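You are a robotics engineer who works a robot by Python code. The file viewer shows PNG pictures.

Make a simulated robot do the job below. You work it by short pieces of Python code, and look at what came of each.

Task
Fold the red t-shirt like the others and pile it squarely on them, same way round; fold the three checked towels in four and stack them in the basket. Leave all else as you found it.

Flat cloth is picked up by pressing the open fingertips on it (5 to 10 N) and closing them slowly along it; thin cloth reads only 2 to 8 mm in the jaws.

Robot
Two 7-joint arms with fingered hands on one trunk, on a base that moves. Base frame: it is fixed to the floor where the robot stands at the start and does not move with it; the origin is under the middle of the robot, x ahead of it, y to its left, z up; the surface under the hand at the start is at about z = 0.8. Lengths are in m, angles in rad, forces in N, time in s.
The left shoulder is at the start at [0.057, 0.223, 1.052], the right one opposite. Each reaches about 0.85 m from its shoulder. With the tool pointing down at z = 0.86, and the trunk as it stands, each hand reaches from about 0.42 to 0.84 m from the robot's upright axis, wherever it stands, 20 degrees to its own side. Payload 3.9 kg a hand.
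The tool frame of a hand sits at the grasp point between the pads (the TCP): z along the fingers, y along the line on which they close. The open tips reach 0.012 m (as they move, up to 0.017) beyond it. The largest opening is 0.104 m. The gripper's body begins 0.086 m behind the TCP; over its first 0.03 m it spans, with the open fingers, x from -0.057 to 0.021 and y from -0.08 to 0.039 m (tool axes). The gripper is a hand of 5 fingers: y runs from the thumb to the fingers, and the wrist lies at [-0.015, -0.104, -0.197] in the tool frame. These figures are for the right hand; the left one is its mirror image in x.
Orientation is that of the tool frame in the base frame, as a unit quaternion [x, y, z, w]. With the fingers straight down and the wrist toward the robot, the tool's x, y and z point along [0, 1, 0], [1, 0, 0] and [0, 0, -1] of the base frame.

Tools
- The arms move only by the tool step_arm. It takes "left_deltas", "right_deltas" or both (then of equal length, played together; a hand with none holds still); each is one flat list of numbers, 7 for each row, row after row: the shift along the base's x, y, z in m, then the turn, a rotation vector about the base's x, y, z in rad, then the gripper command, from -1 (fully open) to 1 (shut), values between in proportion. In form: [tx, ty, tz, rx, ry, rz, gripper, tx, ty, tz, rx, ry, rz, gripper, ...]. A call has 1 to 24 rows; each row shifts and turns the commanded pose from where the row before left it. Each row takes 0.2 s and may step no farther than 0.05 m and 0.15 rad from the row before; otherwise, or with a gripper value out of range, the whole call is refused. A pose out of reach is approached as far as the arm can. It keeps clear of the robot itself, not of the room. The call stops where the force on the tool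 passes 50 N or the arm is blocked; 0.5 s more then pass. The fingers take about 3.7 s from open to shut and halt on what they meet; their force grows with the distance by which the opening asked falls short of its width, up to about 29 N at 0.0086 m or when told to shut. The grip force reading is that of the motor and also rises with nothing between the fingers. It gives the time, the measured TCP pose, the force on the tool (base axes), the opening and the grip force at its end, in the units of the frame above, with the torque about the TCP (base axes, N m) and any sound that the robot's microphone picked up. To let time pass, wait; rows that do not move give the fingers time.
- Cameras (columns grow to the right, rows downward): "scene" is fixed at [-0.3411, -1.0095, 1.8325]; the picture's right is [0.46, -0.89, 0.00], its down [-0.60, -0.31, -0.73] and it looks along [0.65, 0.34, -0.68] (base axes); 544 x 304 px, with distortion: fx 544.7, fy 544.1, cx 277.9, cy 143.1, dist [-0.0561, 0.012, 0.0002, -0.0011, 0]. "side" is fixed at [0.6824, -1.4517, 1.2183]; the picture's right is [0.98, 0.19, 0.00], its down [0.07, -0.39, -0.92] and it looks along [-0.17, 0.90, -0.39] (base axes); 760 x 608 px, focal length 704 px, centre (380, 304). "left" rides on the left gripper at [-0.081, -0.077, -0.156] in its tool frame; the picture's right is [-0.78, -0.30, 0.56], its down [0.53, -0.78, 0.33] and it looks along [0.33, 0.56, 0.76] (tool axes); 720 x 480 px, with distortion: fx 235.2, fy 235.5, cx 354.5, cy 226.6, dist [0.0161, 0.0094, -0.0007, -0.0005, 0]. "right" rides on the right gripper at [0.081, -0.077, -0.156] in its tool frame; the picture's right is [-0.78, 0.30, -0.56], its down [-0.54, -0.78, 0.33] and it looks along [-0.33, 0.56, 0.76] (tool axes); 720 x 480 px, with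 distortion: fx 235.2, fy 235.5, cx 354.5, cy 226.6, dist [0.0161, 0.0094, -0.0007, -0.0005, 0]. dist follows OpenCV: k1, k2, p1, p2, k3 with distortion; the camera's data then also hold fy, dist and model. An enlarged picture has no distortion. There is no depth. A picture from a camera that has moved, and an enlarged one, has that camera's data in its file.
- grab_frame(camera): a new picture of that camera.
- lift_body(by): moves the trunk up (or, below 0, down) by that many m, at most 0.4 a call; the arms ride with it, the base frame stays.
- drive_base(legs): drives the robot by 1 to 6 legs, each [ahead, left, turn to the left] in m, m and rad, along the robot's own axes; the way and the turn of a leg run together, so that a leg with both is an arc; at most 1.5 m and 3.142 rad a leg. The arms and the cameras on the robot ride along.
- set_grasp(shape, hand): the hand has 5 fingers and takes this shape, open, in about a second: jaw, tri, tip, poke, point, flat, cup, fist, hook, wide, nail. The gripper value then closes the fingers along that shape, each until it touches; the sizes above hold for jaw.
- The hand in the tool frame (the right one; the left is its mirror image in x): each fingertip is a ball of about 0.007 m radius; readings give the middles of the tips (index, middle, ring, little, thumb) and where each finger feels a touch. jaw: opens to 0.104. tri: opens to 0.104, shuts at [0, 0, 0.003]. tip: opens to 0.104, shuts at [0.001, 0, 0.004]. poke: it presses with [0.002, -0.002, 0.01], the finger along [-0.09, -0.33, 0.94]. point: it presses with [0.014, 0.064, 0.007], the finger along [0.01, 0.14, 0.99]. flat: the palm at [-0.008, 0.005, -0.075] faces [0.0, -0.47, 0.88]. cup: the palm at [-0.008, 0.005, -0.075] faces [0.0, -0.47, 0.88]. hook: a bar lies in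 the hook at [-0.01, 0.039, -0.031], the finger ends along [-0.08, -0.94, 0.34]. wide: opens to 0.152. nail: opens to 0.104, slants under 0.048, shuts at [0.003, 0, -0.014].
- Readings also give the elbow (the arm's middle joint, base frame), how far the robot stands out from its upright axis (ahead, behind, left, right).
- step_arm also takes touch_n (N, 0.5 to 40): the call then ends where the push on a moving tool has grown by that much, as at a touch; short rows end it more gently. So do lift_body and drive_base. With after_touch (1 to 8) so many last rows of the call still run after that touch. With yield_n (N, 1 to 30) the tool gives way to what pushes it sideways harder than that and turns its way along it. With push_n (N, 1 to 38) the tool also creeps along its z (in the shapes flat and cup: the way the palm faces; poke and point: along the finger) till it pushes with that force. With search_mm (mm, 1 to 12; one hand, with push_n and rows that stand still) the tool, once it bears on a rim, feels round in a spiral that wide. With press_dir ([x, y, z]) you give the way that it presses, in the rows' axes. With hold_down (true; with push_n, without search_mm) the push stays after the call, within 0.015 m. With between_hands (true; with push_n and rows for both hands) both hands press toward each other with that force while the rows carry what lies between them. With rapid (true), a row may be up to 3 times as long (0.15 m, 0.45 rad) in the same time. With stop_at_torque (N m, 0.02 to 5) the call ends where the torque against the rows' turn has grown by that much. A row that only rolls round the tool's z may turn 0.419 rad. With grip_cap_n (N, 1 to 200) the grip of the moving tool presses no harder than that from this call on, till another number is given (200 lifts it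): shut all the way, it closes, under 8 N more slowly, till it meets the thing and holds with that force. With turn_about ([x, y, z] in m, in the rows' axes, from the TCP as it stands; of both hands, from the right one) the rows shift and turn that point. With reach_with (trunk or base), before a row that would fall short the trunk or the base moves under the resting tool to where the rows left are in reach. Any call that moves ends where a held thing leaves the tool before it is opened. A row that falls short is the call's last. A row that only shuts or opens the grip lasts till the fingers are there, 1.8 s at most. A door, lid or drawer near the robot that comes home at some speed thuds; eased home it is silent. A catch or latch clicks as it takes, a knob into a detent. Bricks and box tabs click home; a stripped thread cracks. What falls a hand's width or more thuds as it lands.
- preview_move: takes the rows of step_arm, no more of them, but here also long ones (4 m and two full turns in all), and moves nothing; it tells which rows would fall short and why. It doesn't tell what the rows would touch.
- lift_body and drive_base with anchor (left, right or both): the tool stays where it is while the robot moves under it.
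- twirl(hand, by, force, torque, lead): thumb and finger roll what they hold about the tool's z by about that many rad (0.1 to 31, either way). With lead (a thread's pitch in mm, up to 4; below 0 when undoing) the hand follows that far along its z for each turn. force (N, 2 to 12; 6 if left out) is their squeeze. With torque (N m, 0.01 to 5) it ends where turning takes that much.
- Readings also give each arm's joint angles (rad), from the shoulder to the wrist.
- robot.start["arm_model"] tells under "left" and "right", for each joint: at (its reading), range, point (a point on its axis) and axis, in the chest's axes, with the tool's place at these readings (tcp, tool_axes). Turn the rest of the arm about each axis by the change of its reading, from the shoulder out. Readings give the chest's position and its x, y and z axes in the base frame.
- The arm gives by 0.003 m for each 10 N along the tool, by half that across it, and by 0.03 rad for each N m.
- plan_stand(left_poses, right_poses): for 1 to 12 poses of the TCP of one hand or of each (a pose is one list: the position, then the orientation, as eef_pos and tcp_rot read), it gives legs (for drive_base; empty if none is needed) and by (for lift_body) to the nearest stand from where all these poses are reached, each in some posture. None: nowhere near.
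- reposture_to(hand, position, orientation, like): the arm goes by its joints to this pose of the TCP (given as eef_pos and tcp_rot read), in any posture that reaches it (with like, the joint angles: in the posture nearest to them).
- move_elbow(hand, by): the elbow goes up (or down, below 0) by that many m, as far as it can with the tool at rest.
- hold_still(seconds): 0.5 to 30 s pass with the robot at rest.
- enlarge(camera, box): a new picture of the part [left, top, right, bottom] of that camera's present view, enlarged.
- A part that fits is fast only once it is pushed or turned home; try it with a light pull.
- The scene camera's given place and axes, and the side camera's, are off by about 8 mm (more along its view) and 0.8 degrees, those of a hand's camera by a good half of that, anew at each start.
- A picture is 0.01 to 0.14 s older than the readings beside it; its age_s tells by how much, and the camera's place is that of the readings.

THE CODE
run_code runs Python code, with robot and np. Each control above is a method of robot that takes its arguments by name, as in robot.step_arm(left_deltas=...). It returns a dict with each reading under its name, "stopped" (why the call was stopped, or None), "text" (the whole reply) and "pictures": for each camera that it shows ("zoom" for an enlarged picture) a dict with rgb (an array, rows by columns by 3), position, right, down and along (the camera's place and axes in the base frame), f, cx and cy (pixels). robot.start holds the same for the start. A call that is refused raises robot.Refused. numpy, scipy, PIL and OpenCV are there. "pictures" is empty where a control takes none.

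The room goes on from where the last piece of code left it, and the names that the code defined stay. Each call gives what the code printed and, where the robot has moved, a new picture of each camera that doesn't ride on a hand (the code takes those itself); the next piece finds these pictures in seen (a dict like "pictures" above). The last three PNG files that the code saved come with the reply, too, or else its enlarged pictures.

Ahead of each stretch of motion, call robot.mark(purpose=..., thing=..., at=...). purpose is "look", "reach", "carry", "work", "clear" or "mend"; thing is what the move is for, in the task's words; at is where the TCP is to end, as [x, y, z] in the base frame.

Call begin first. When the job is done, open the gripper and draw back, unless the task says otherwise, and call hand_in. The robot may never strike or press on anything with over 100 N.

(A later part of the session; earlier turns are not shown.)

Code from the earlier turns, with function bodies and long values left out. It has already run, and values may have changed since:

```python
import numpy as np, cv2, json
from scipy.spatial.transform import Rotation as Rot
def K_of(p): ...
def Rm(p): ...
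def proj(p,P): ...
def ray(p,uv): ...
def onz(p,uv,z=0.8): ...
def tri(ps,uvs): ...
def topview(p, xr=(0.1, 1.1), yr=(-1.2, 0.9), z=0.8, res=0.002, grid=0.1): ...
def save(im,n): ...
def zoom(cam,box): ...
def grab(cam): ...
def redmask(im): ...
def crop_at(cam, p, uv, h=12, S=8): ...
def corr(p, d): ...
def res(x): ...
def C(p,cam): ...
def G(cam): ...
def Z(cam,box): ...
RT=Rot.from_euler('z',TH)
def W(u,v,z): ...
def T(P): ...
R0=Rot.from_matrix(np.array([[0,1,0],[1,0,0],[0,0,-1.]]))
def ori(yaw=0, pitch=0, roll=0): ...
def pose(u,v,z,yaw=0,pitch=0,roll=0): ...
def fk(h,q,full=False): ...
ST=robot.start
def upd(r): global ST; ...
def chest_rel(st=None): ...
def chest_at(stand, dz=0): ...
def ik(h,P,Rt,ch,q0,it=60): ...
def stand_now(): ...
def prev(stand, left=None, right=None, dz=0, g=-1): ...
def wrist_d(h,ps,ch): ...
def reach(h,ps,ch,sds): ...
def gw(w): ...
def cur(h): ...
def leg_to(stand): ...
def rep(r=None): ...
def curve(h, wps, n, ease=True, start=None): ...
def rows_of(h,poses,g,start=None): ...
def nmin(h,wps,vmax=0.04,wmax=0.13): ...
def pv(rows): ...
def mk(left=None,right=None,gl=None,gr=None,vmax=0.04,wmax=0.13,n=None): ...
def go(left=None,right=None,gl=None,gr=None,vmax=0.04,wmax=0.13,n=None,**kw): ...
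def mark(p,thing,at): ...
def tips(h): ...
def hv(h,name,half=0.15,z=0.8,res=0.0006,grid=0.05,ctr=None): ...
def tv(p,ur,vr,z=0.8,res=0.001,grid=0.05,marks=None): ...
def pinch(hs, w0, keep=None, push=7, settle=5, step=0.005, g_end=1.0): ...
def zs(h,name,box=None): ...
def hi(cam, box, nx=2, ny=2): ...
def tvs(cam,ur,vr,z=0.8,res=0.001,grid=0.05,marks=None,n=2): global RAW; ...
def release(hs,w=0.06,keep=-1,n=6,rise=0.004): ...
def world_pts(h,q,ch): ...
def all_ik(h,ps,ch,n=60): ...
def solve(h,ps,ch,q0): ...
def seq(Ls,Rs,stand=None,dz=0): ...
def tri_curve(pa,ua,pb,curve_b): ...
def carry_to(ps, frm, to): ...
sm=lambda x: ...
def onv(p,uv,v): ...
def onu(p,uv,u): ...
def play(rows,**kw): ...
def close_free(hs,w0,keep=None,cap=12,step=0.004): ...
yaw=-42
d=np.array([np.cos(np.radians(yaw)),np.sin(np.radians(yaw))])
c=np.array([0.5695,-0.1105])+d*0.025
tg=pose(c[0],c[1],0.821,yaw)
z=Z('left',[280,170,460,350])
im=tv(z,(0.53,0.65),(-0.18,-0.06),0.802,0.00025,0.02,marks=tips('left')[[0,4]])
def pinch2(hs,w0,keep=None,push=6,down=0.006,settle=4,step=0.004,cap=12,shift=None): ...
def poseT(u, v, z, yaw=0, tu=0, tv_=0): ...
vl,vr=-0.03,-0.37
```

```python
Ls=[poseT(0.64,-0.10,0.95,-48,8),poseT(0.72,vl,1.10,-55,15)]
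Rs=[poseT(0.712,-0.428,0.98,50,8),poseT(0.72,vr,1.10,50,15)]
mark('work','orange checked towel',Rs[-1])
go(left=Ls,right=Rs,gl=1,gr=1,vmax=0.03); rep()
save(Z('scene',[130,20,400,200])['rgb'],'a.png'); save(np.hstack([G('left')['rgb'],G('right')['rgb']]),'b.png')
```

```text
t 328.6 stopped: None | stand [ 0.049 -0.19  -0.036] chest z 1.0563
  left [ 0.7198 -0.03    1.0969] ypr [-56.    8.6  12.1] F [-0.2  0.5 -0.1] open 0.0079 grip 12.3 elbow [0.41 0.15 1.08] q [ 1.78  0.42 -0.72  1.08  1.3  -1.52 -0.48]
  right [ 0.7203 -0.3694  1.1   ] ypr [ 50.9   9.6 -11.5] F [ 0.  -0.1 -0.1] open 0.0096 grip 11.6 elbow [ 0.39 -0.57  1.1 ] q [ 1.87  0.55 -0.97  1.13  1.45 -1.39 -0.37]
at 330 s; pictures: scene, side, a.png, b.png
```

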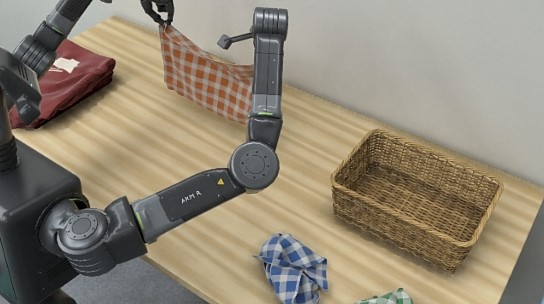

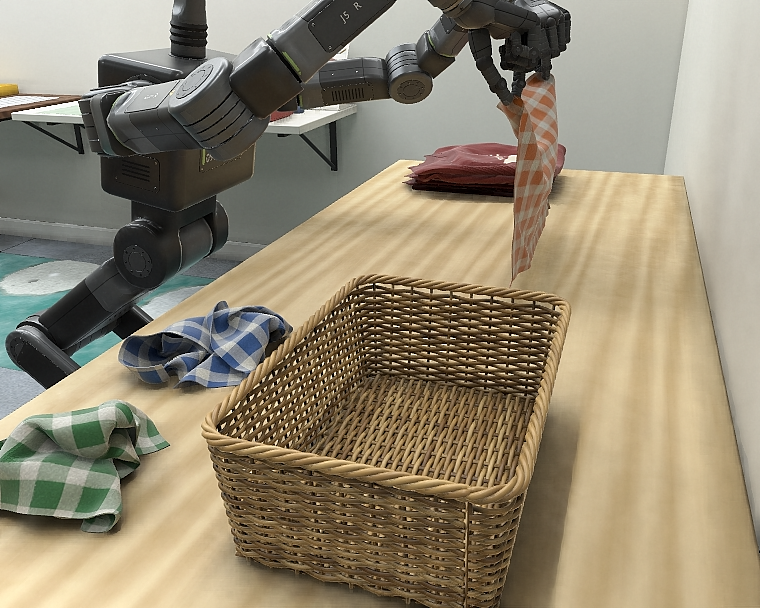

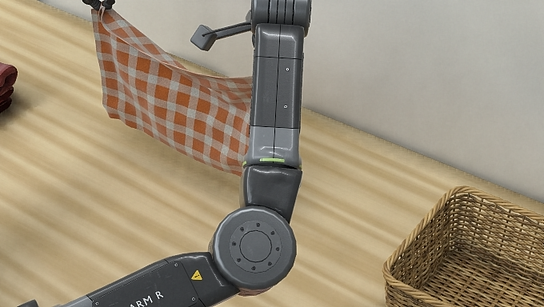

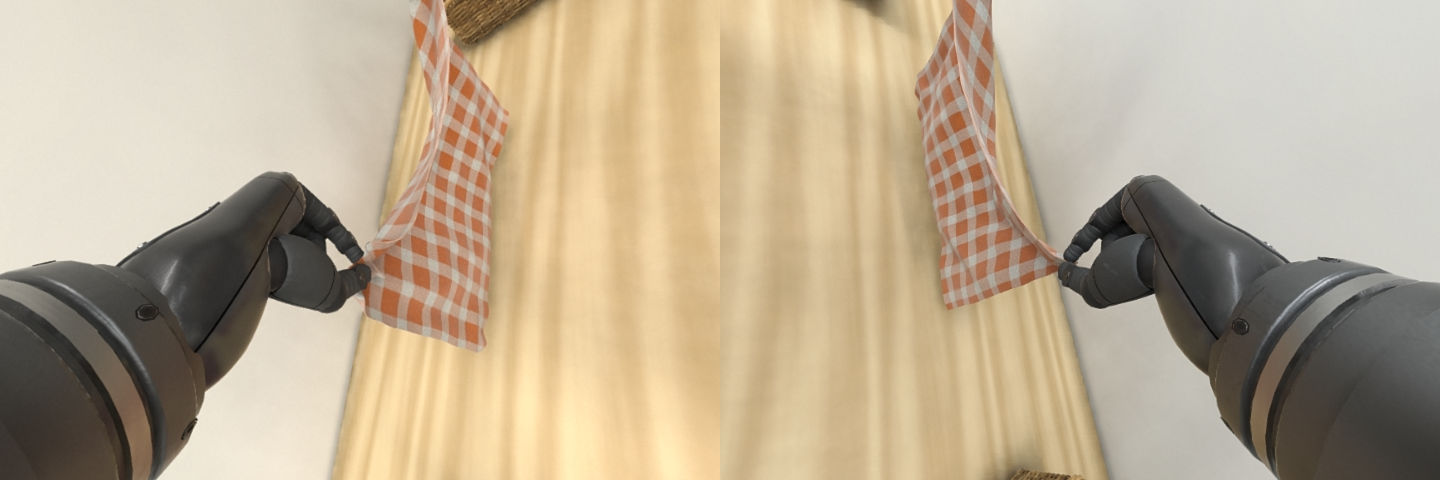

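```python
def uview(p,u,vr,zr,res=0.0006,grid=0.05):
    zs_=np.arange(zr[1],zr[0],-res); vs=np.arange(vr[1],vr[0],-res)
    Zz,V=np.meshgrid(zs_,vs,indexing='ij')
    uv=proj(p,RT.apply(np.c_[np.full(V.size,u),V.ravel(),Zz.ravel()])).astype(np.float32)
    im=np.ascontiguousarray(cv2.remap(p['rgb'],uv[:,0].reshape(V.shape),uv[:,1].reshape(V.shape),cv2.INTER_CUBIC))
    for x in np.arange(np.ceil(zr[0]/grid)*grid,zr[1],grid):
        r=int((zr[1]-x)/res); cv2.line(im,(0,r),(im.shape[1],r),(0,255,255),1); cv2.putText(im,'%.2f'%x,(2,r-2),0,0.4,(0,0,255),1)
    for y in np.arange(np.ceil(vr[0]/grid)*grid,vr[1],grid):
        c=int((vr[1]-y)/res); cv2.line(im,(c,0),(c,im.shape[0]),(0,255,255),1); cv2.putText(im,'%.2f'%y,(c+2,12),0,0.4,(0,0,255),1)
    return im
z=Z('scene',[140,0,290,140]); save(uview(z,0.72,(-0.43,0.03),(0.78,1.13)),'a.png')
save(np.hstack([Z('left',[330,0,530,360])['rgb'],Z('right',[170,0,370,360])['rgb']]),'b.png')
```

```text
at 331 s; pictures: a.png, b.png
```

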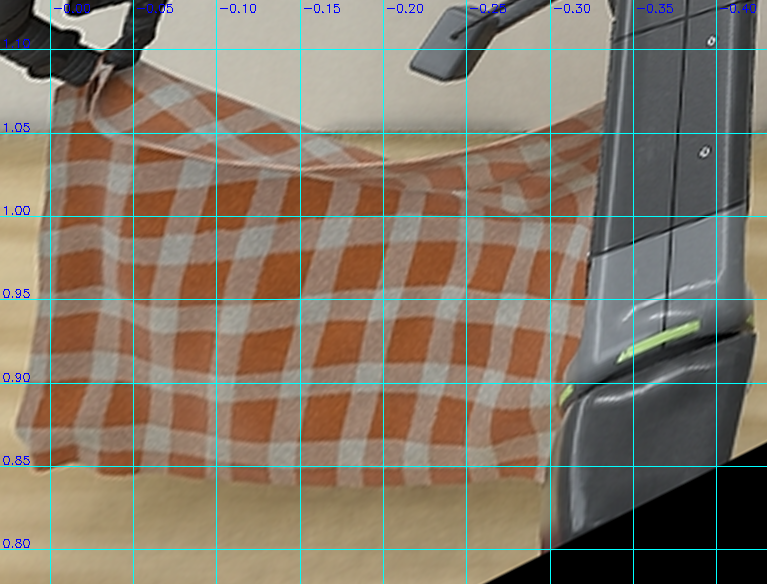

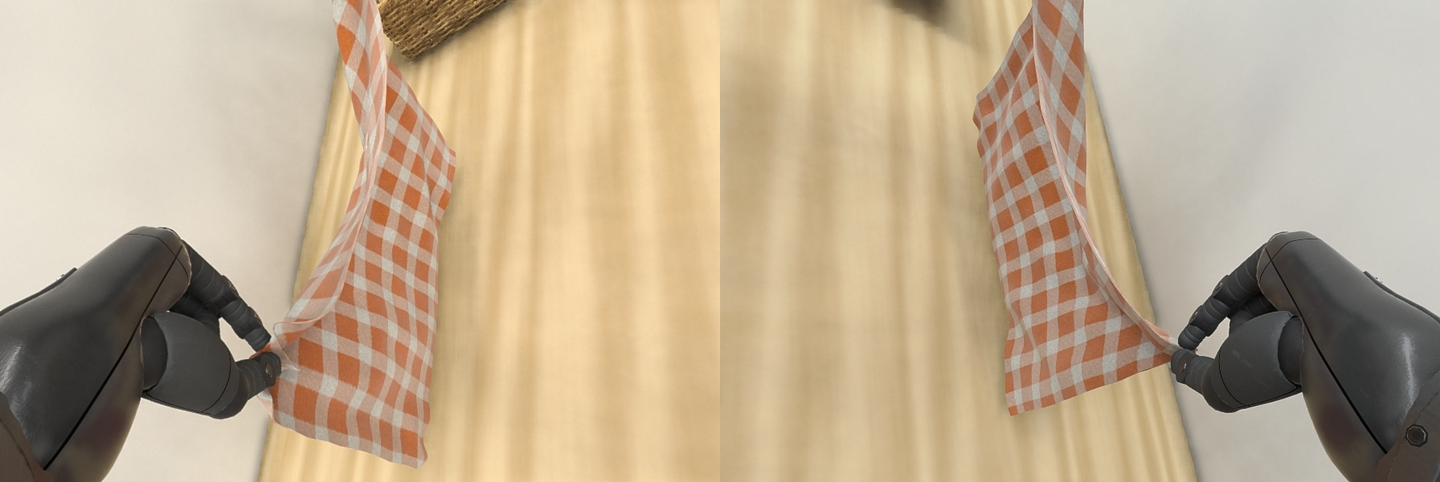

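```python
zl=Z('left',[340,0,530,190]); zl2=Z('left',[340,170,530,360]); zr=Z('right',[180,0,370,190]); zr2=Z('right',[180,170,370,360])
def cc(z): 
    a=z['rgb']; return a
print(zl['rgb'].shape)
save(np.vstack([np.hstack([zl['rgb'],zr['rgb']]),np.hstack([zl2['rgb'],zr2['rgb']])]),'a.png')
```

```text
(482, 720, 3)
at 331 s; pictures: a.png
```

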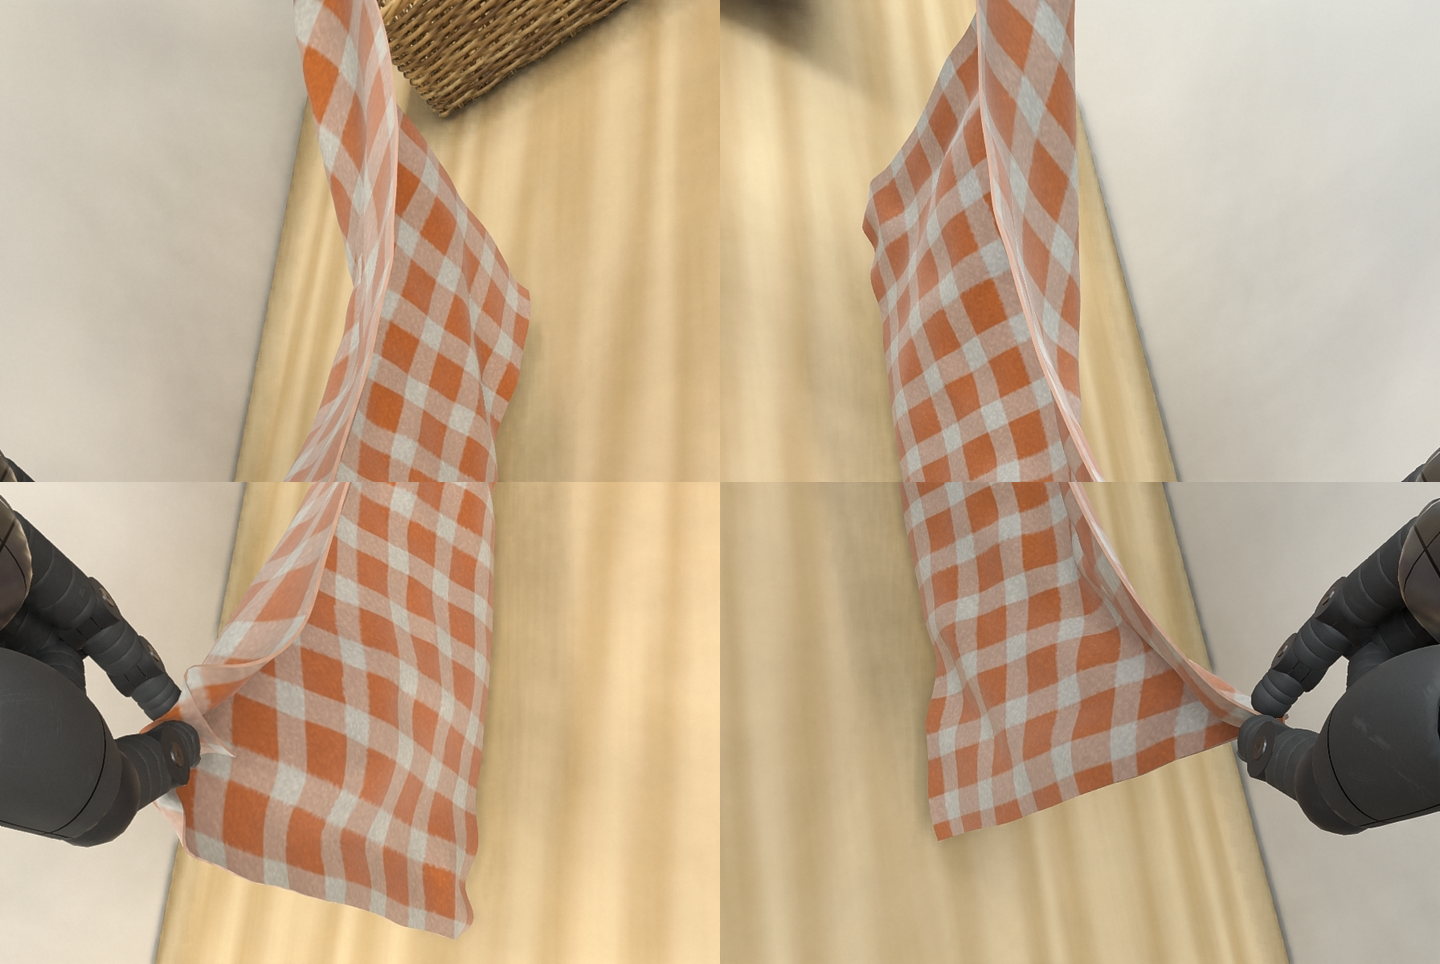

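```python
pl=G('left'); ps_=G('scene')
def topx(z,pts,p): 
    P=z['position']+ray(z,np.array(pts,float))*0.3; return proj(p,P)
cb=np.vstack([topx(zl,[(378,0),(388,50),(397,130),(390,260),(372,370),(345,450)],pl),topx(zl2,[(330,70),(300,150),(250,195),(200,185)],pl)])
E=[]
for v,zz in [(-0.05,1.046),(-0.10,1.033),(-0.15,1.028),(-0.2,1.032),(-0.25,1.041),(-0.3,1.056),(-0.33,1.068)]:
    ua=proj(ps_,W(0.72,v,zz))[0]; x,e=tri_curve(ps_,ua,pl,cb); print(x,e); E.append(x)
print(tips('left')[[0,4]],tips('right')[[0,4]])
```

```text
[ 0.651 -0.125  1.105] [0. 0.]
[ 0.673 -0.149  1.074] [0. 0.]
[ 0.774 -0.097  0.98 ] [0. 0.]
[ 0.681 -0.237  1.067] [0. 0.]
[ 0.884 -0.107  0.899] [0.  0.1]
[ 0.94  -0.12   0.869] [0. 0.]
[ 0.976 -0.128  0.852] [0.2 0.2]
[[ 0.72253667 -0.03560214  1.09474761]
 [ 0.71404968 -0.0237446   1.09349468]] [[ 0.72498381 -0.36164046  1.09927705]
 [ 0.71653375 -0.37503528  1.09629287]]
at 331 s; pictures: none, as the robot has not moved
```

```python
zr=Z('right',[170,0,370,360]); zl=Z('left',[330,0,530,360])
save(np.vstack([uview(zr,0.735,(-0.48,0.08),(0.76,1.13),grid=1),uview(zl,0.735,(-0.48,0.08),(0.76,1.13),grid=1)]),'a.png')
save(Z('side',[440,40,640,300])['rgb'],'b.png')
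```

```text
at 331 s; pictures: a.png, b.png
```

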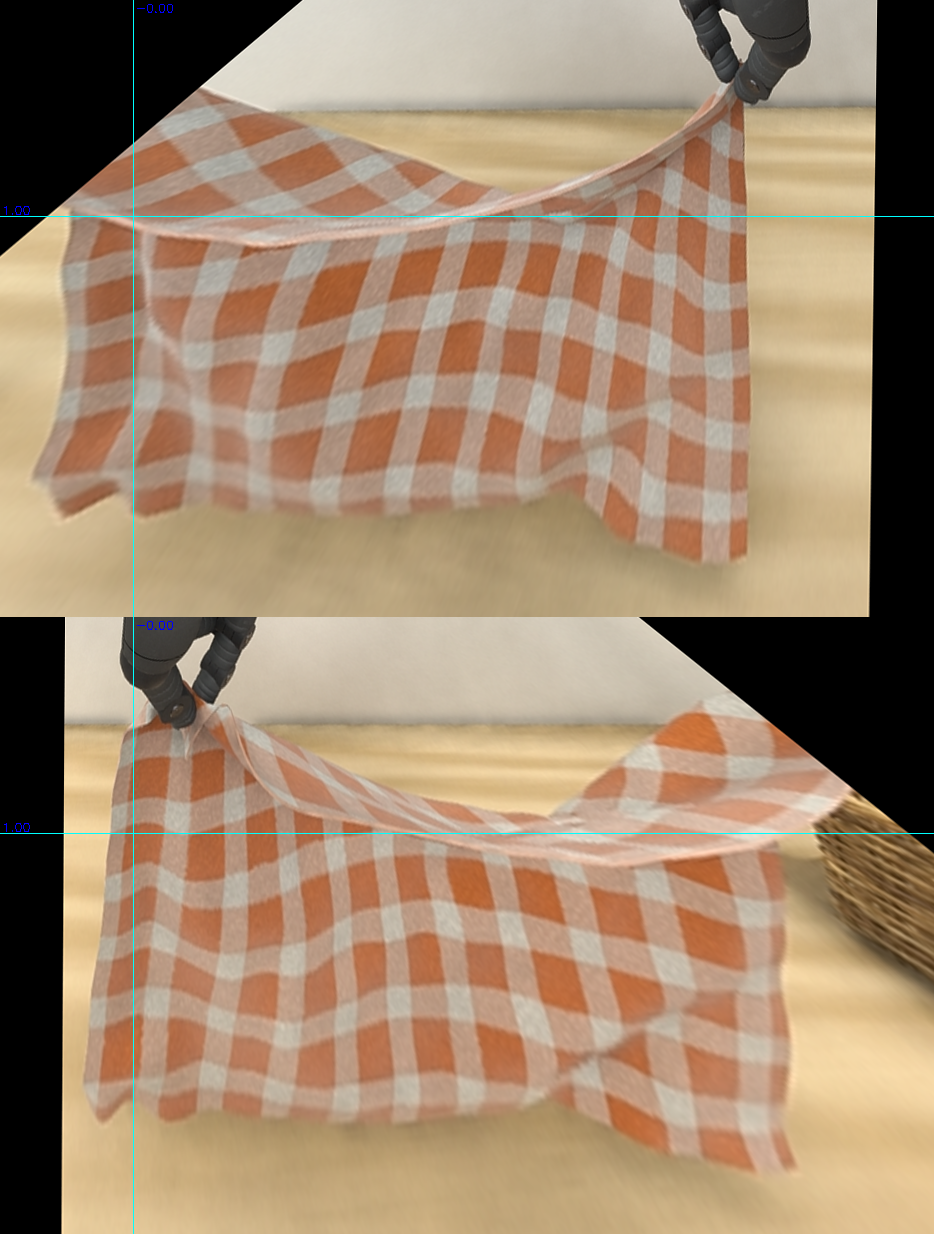

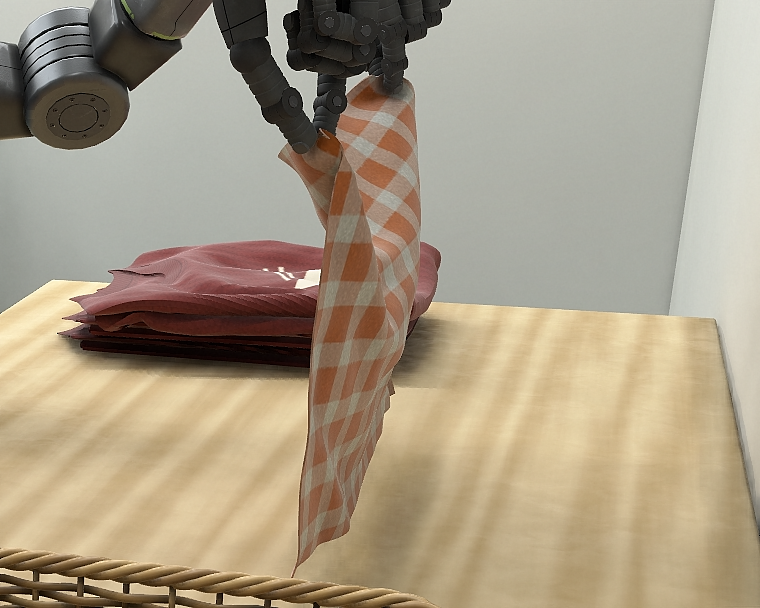

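```python
vl,vr=-0.024,-0.376
for u0 in (0.45,0.41,0.38):
  for tu in (-15,-30):
    Ls=[poseT(0.64,vl,1.02,-55,10),poseT(u0,vl,0.89,-55,0),poseT(u0+0.12,vl,0.9,-55,tu/2),poseT(u0+0.235,vl,0.825,-55,tu)]
    Rs=[poseT(0.64,vr,1.02,50,10),poseT(u0,vr,0.89,50,0),poseT(u0+0.12,vr,0.9,50,tu/2),poseT(u0+0.235,vr,0.825,50,tu)]
    print(u0,tu,seq(Ls,Rs))
```

```text
0.45 -15 []
0.45 -30 [('left ', 'row 4 (row 4: the arm is stretched; short by 0.004 m and 0.0 rad; the last pose is in reach with the trunk moved by -0.15 m; with reach_with the robot')]
0.41 -15 []
0.41 -30 []
0.38 -15 [('left ', 'row 2 (row 2: joint 4 at its end (1 is at the shoulder); short by 0.004 m and 0.0 rad; another posture of the arm reaches the last pose; with reach_wi'), ('right', 'row 2 (row 2: joint 4 at its end (1 is at the shoulder); short by 0.013 m and 0.0 rad; another posture of the arm reaches the last pose; with reach_wi')]
0.38 -30 [('left ', 'row 2 (row 2: joint 4 at its end (1 is at the shoulder); short by 0.004 m and 0.0 rad; another posture of the arm reaches the last pose; with reach_wi'), ('right', 'row 2 (row 2: joint 4 at its end (1 is at the shoulder); short by 0.013 m and 0.0 rad; another posture of the arm reaches the last pose; with reach_wi')]
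at 331 s; pictures: scene, side
```

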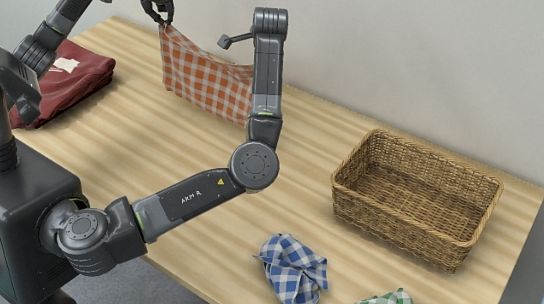

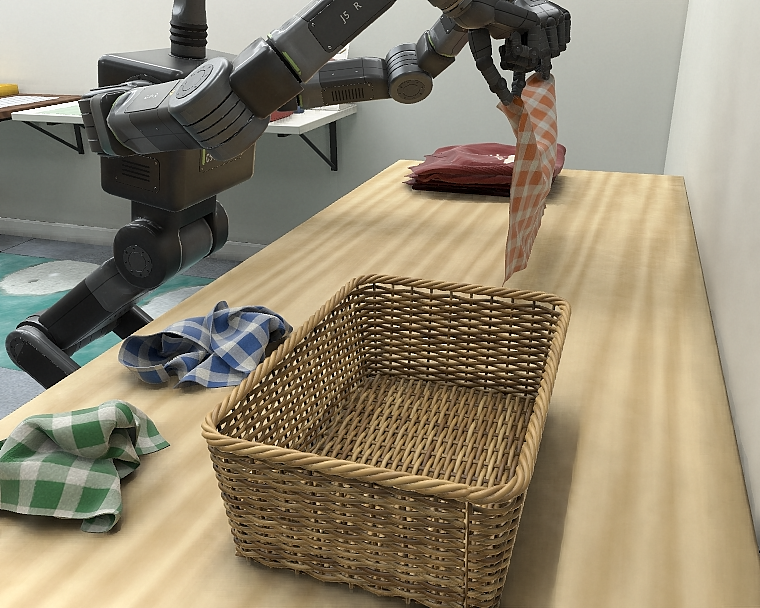

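```python
Ls=[poseT(0.64,vl,1.03,-55,10),poseT(0.53,vl,0.935,-55,4),poseT(0.435,vl,0.885,-55,0)]
Rs=[poseT(0.635,vr,1.035,50,10),poseT(0.52,vr,0.94,50,4),poseT(0.415,vr,0.885,50,0)]
mark('work','orange checked towel',Rs[-1])
go(left=Ls,right=Rs,gl=1,gr=1,vmax=0.03); rep()
save(tvs('scene',(0.33,0.78),(-0.48,0.08),0.802,0.0006,0.05),'a.png')
hv('left','b.png',half=0.25,res=0.0008,ctr=(0.55,-0.18)); hv('right','c.png',half=0.25,res=0.0008,ctr=(0.55,-0.22))
```

```text
t 335.3 stopped: None | stand [ 0.049 -0.19  -0.036] chest z 1.0565
  left [ 0.4345 -0.0239  0.8859] ypr [-54.8   0.1  -0. ] F [0.1 0.5 0.5] open 0.0079 grip 11.7 elbow [0.25 0.31 0.95] q [ 1.03  1.03 -0.61  2.34  1.43 -1.4   0.16]
  right [ 0.4148 -0.3763  0.8853] ypr [50.1  0.  -0.1] F [ 0.2 -0.2  0. ] open 0.0096 grip 11.4 elbow [ 0.21 -0.72  1.02] q [ 1.33  1.28 -0.98  2.44  1.48 -1.16  0.27]
at 335 s; pictures: scene, side, a.png, b.png, c.png
```

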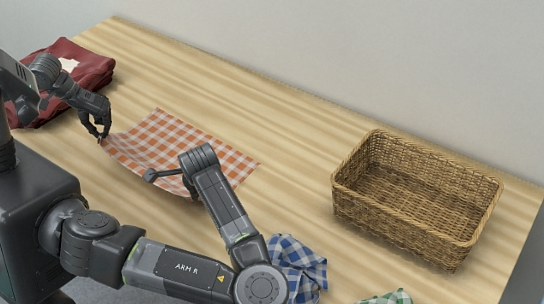

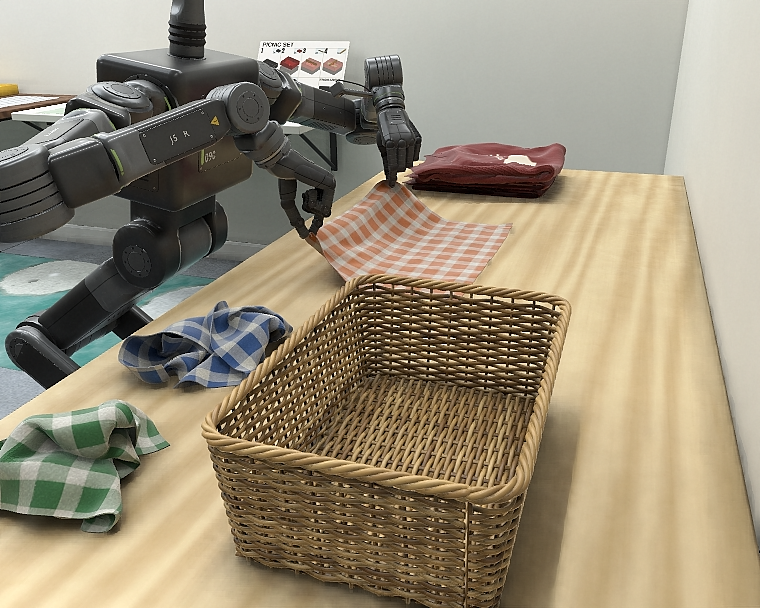

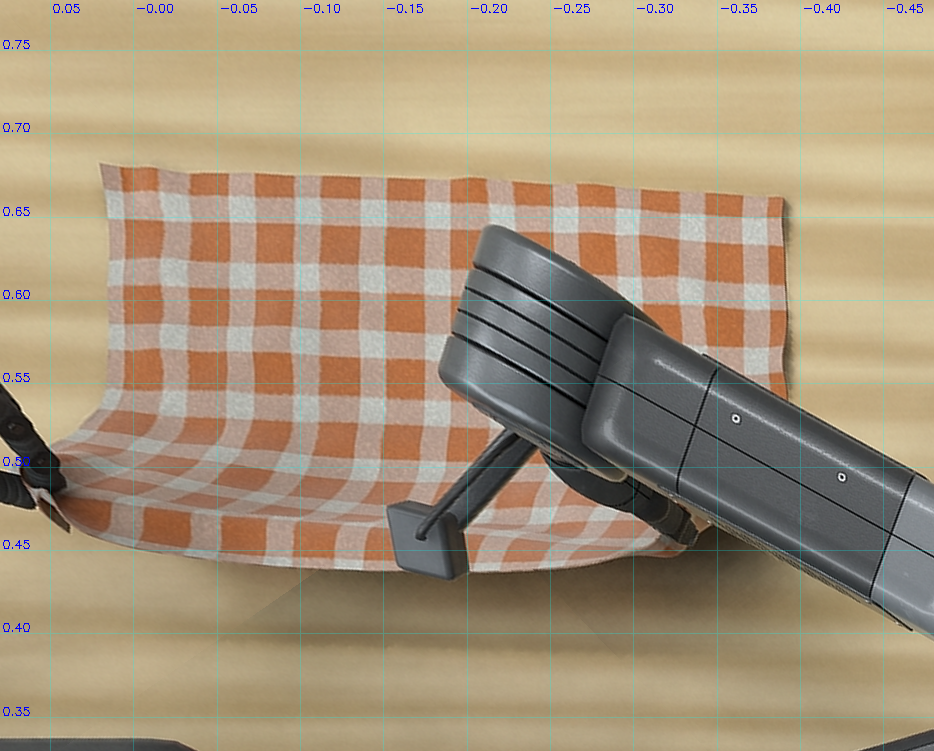

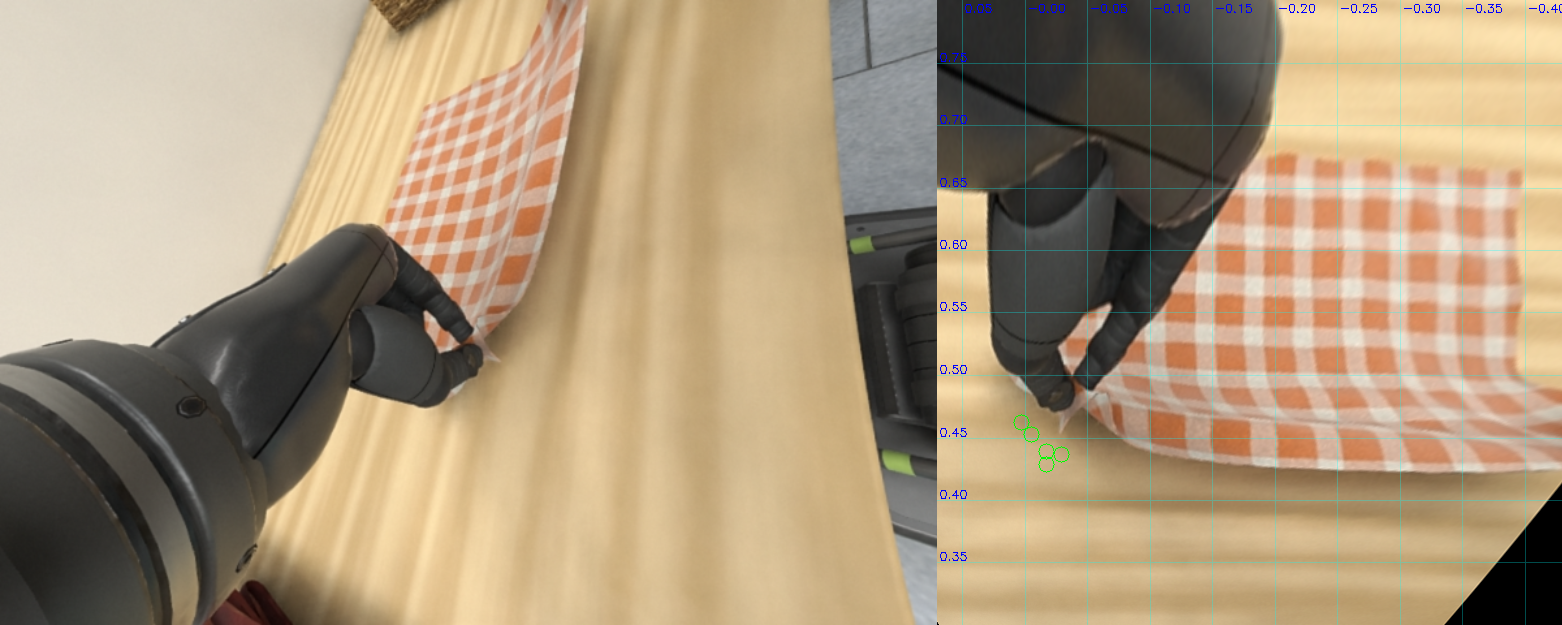

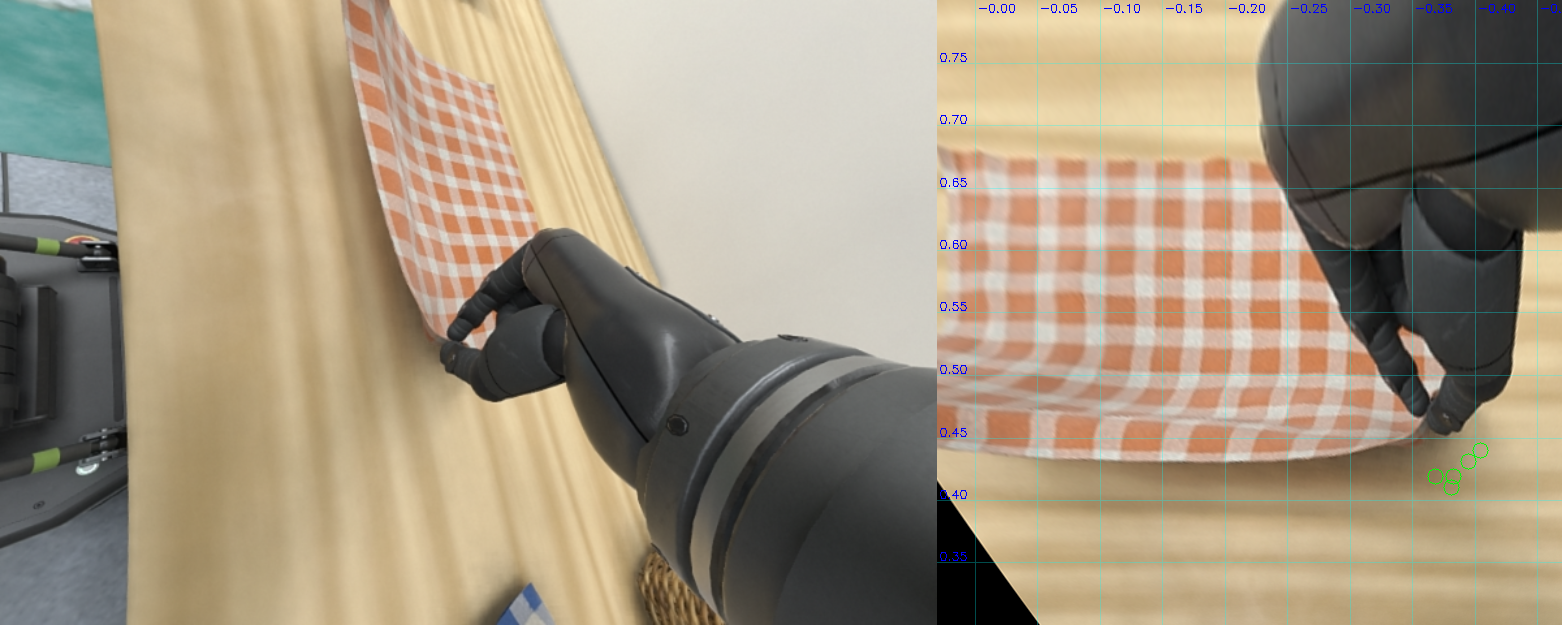

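```python
vl,vr=-0.017,-0.383
Ls=[poseT(0.475,vl-0.002,0.905,-55,-4),poseT(0.54,vl,0.91,-55,-12),poseT(0.60,vl,0.875,-55,-20),poseT(0.632,vl,0.835,-55,-25)]
Rs=[poseT(0.46,vr+0.002,0.915,50,-4),poseT(0.53,vr,0.925,50,-12),poseT(0.60,vr,0.885,50,-20),poseT(0.635,vr,0.837,50,-25)]
mark('work','orange checked towel',Rs[-1])
go(left=Ls,right=Rs,gl=1,gr=1,vmax=0.025); rep()
save(tvs('scene',(0.43,0.78),(-0.48,0.08),0.806,0.0006,0.05),'a.png')
hv('left','b.png',half=0.2,res=0.0007,z=0.806,ctr=(0.6,-0.12)); hv('right','c.png',half=0.2,res=0.0007,z=0.806,ctr=(0.6,-0.27))
```

```text
t 338.8 stopped: None | stand [ 0.049 -0.19  -0.036] chest z 1.0577
  left [ 0.6324 -0.0169  0.8338] ypr [-57.7 -14.  -20.6] F [ 0.4 -0.7  0.5] open 0.0079 grip 12.2 elbow [0.39 0.17 0.96] q [ 1.38  0.47 -0.84  1.06  1.48 -1.67 -0.38]
  right [ 0.6348 -0.3829  0.8369] ypr [ 52.6 -16.   19.5] F [0.1 0.7 0.1] open 0.0096 grip 12.1 elbow [ 0.39 -0.58  0.99] q [ 1.5   0.59 -1.12  1.09  1.66 -1.53 -0.3 ]
at 339 s; pictures: scene, side, a.png, b.png, c.png
```

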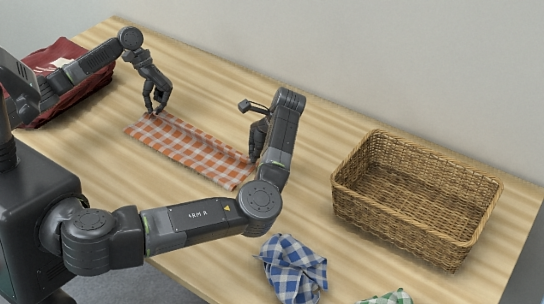

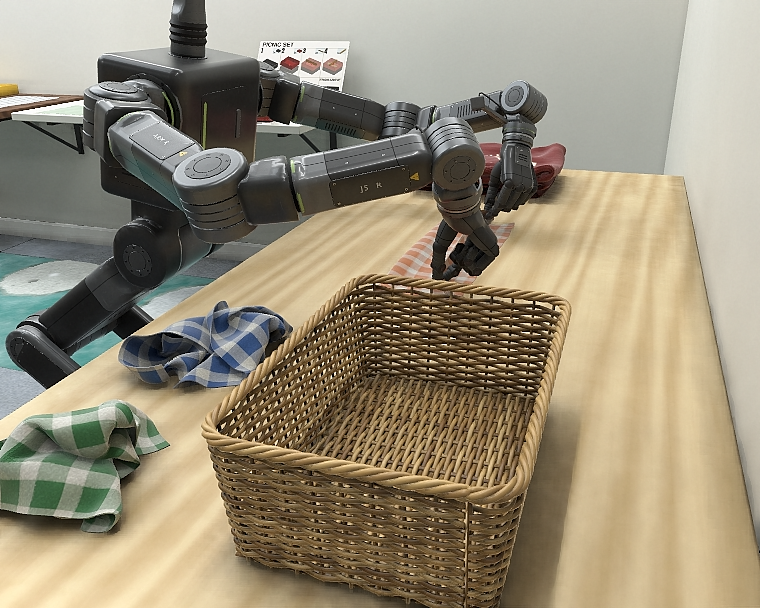

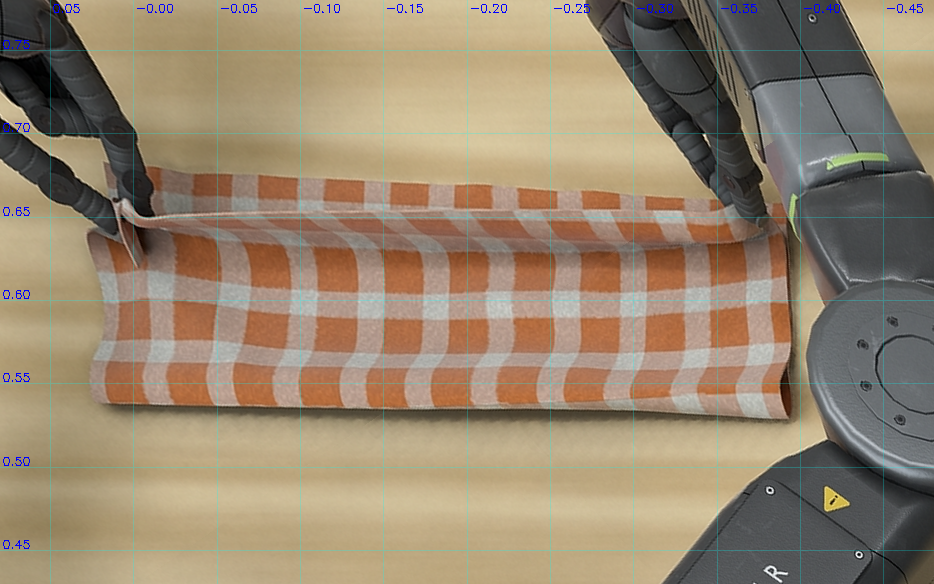

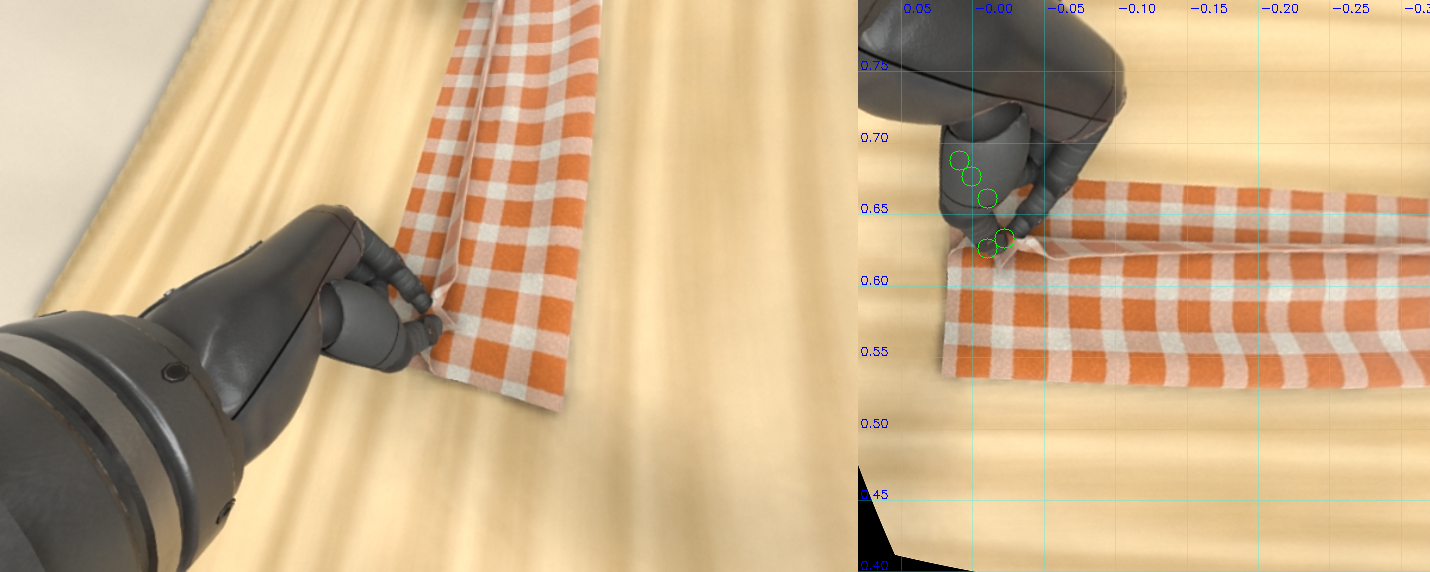

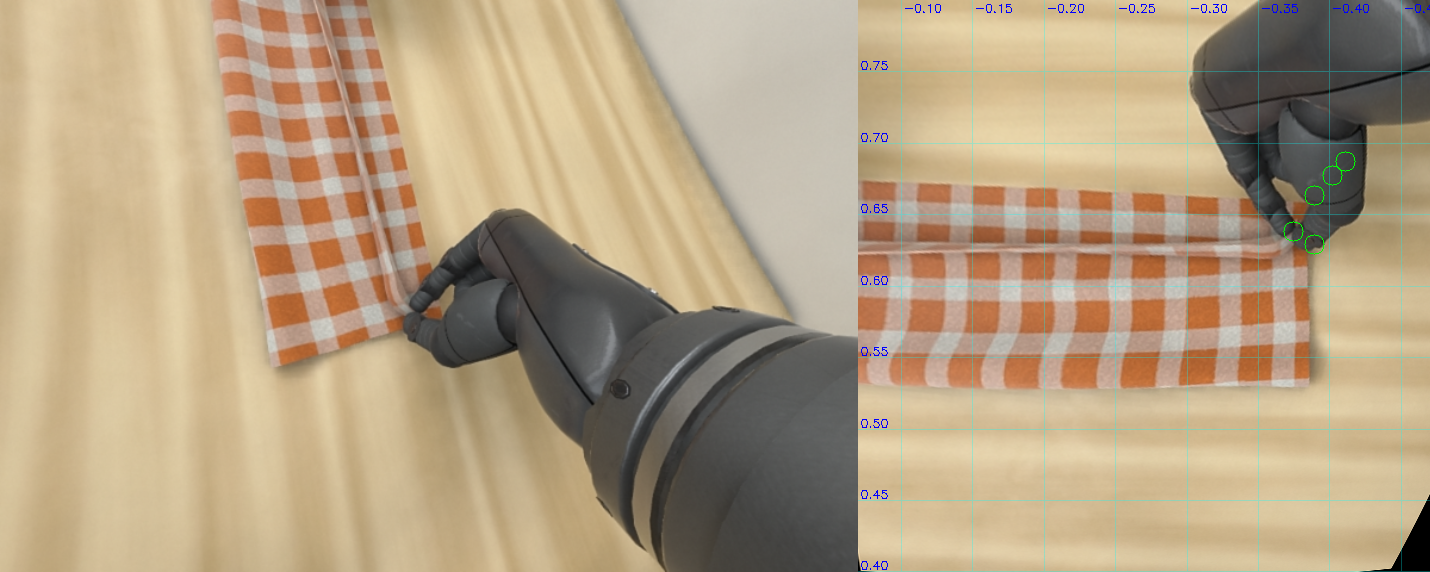

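```python
Ls=[poseT(0.652,vl-0.002,0.822,-55,-28)]
Rs=[poseT(0.656,vr,0.822,50,-28)]
mark('work','orange checked towel',Rs[-1])
go(left=Ls,right=Rs,gl=1,gr=1,n=4); rep()
save(tvs('scene',(0.48,0.73),(-0.45,0.08),0.806,0.0005,0.05),'a.png')
save(np.hstack([Z('left',[280,170,460,350])['rgb'],Z('right',[260,170,440,350])['rgb']]),'b.png')
```

```text
t 340.1 stopped: None | stand [ 0.049 -0.19  -0.036] chest z 1.0577
  left [ 0.6521 -0.0189  0.8225] ypr [-58.3 -15.8 -23.7] F [0.2 0.  0.3] open 0.0079 grip 12.1 elbow [0.41 0.14 0.97] q [ 1.44  0.37 -0.86  0.8   1.47 -1.69 -0.48]
  right [ 0.6562 -0.3838  0.8222] ypr [ 53.7 -17.3  22.2] F [-0.1  0.6  0.5] open 0.0096 grip 11.7 elbow [ 0.4  -0.55  1.  ] q [ 1.52  0.47 -1.13  0.84  1.66 -1.57 -0.42]
at 340 s; pictures: scene, side, a.png, b.png
```

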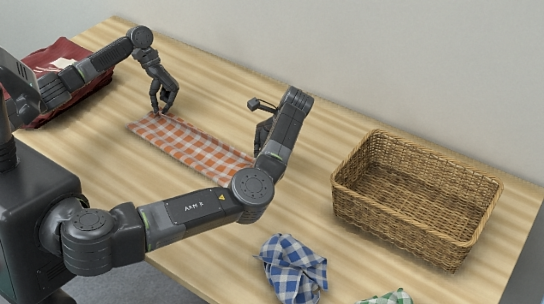

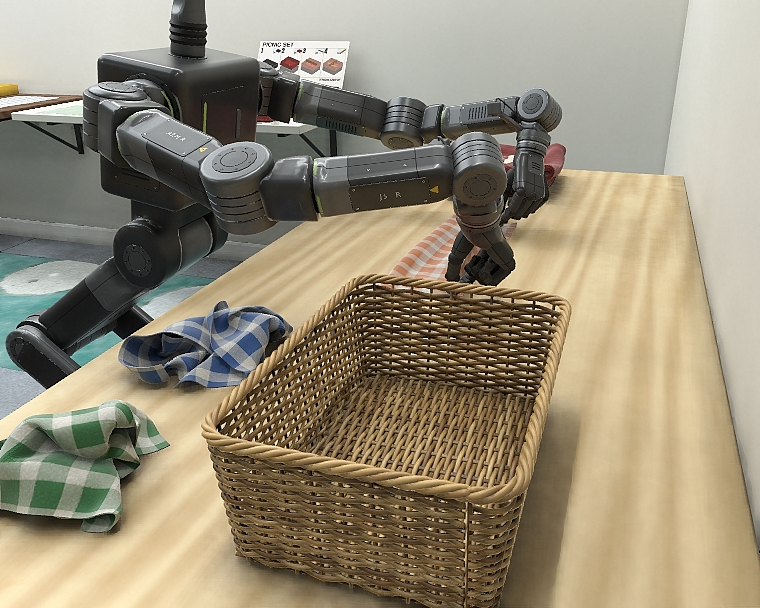

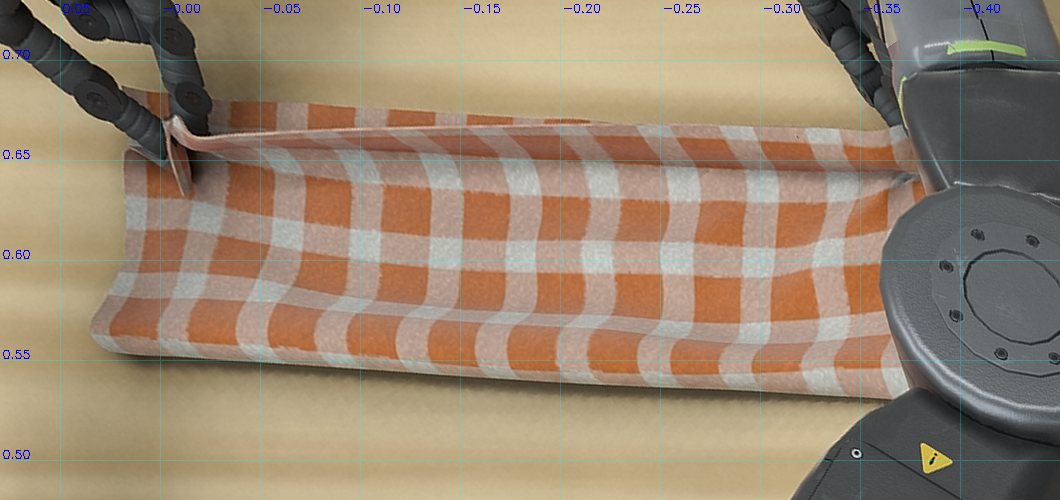

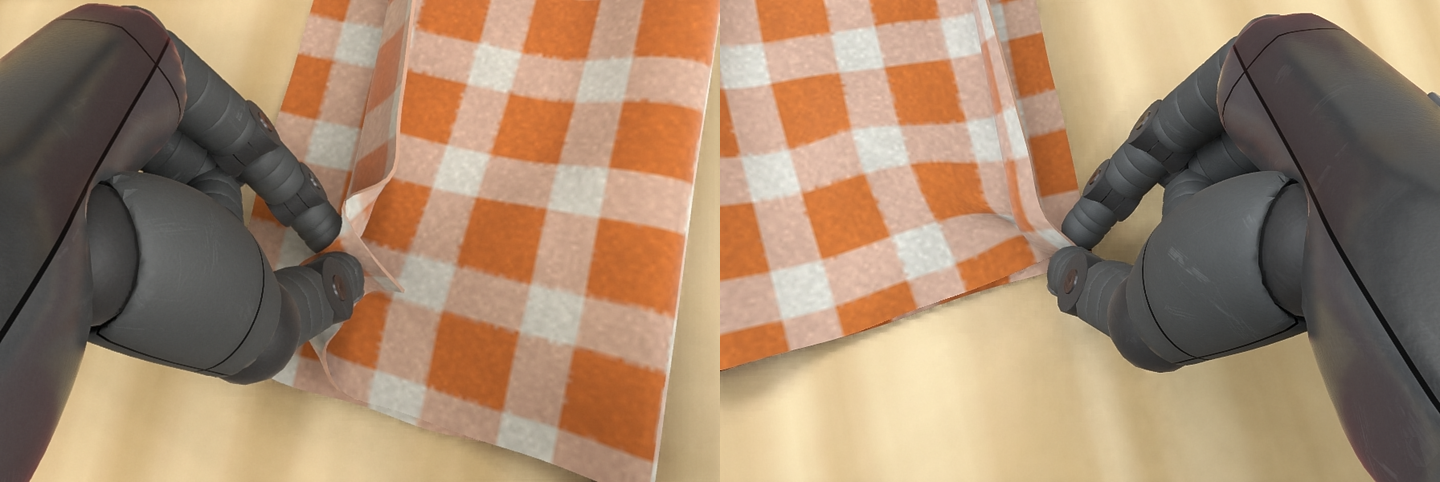

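```python
mark('clear','orange checked towel',poseT(0.655,-0.395,0.87))
def rel_lift(tg,w=0.05,n_open=5,n=5,keep=-1):
    rows={}
    for h,t in tg.items():
        y=Rot.from_quat(ST[h+'_tcp_rot']).apply([0,1,0]); y[2]=0; y/=np.linalg.norm(y)
        k=keep[h] if isinstance(keep,dict) else keep
        ws=np.linspace(0.014,w,n_open); d=-k*(w-0.008)/2/n_open
        a=[[0,0,0,0,0,0,gw(0.014)]]+[list(y*d+[0,0,0.001])+[0,0,0,gw(x)] for x in ws]+[[0,0,0,0,0,0,gw(w)]]
        a=np.array(a,float); st=cur(h); st=list(np.array(st[:3])+a[:,:3].sum(0))+list(st[3:])
        b=rows_of(h,curve(h,t,n,start=st),gw(w),start=st); rows[h]=np.vstack([a,b])
    s=pv(rows)
    if s: print('PREVIEW',s); return None
    r=play(rows); rep(); return r
rel_lift({'left':[poseT(0.655,0.0,0.875,-60,-15)],'right':[poseT(0.655,-0.395,0.875,50,-15)]},keep={'left':0,'right':0})
save(tvs('scene',(0.48,0.73),(-0.45,0.08),0.806,0.0005,0.05),'a.png')
hv('left','b.png',half=0.2,res=0.0007,z=0.806,ctr=(0.6,-0.12)); hv('right','c.png',half=0.2,res=0.0007,z=0.806,ctr=(0.6,-0.27))
```

```text
t 344.2 stopped: None | stand [ 0.049 -0.19  -0.036] chest z 1.0569
  left [ 6.539e-01 -3.000e-04  8.740e-01] ypr [-61.1  -7.6 -13.4] F [0.4 0.9 0.3] open 0.0492 grip 0.0 elbow [0.39 0.18 0.98] q [ 1.44  0.51 -0.82  1.07  1.51 -1.64 -0.52]
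  right [ 0.6549 -0.3946  0.8751] ypr [50.9 -9.8 11.8] F [-0.2 -0.3  0.2] open 0.0469 grip 0.0 elbow [ 0.38 -0.6   1.01] q [ 1.55  0.65 -1.1   1.18  1.64 -1.45 -0.32]
at 344 s; pictures: scene, side, a.png, b.png, c.png
```

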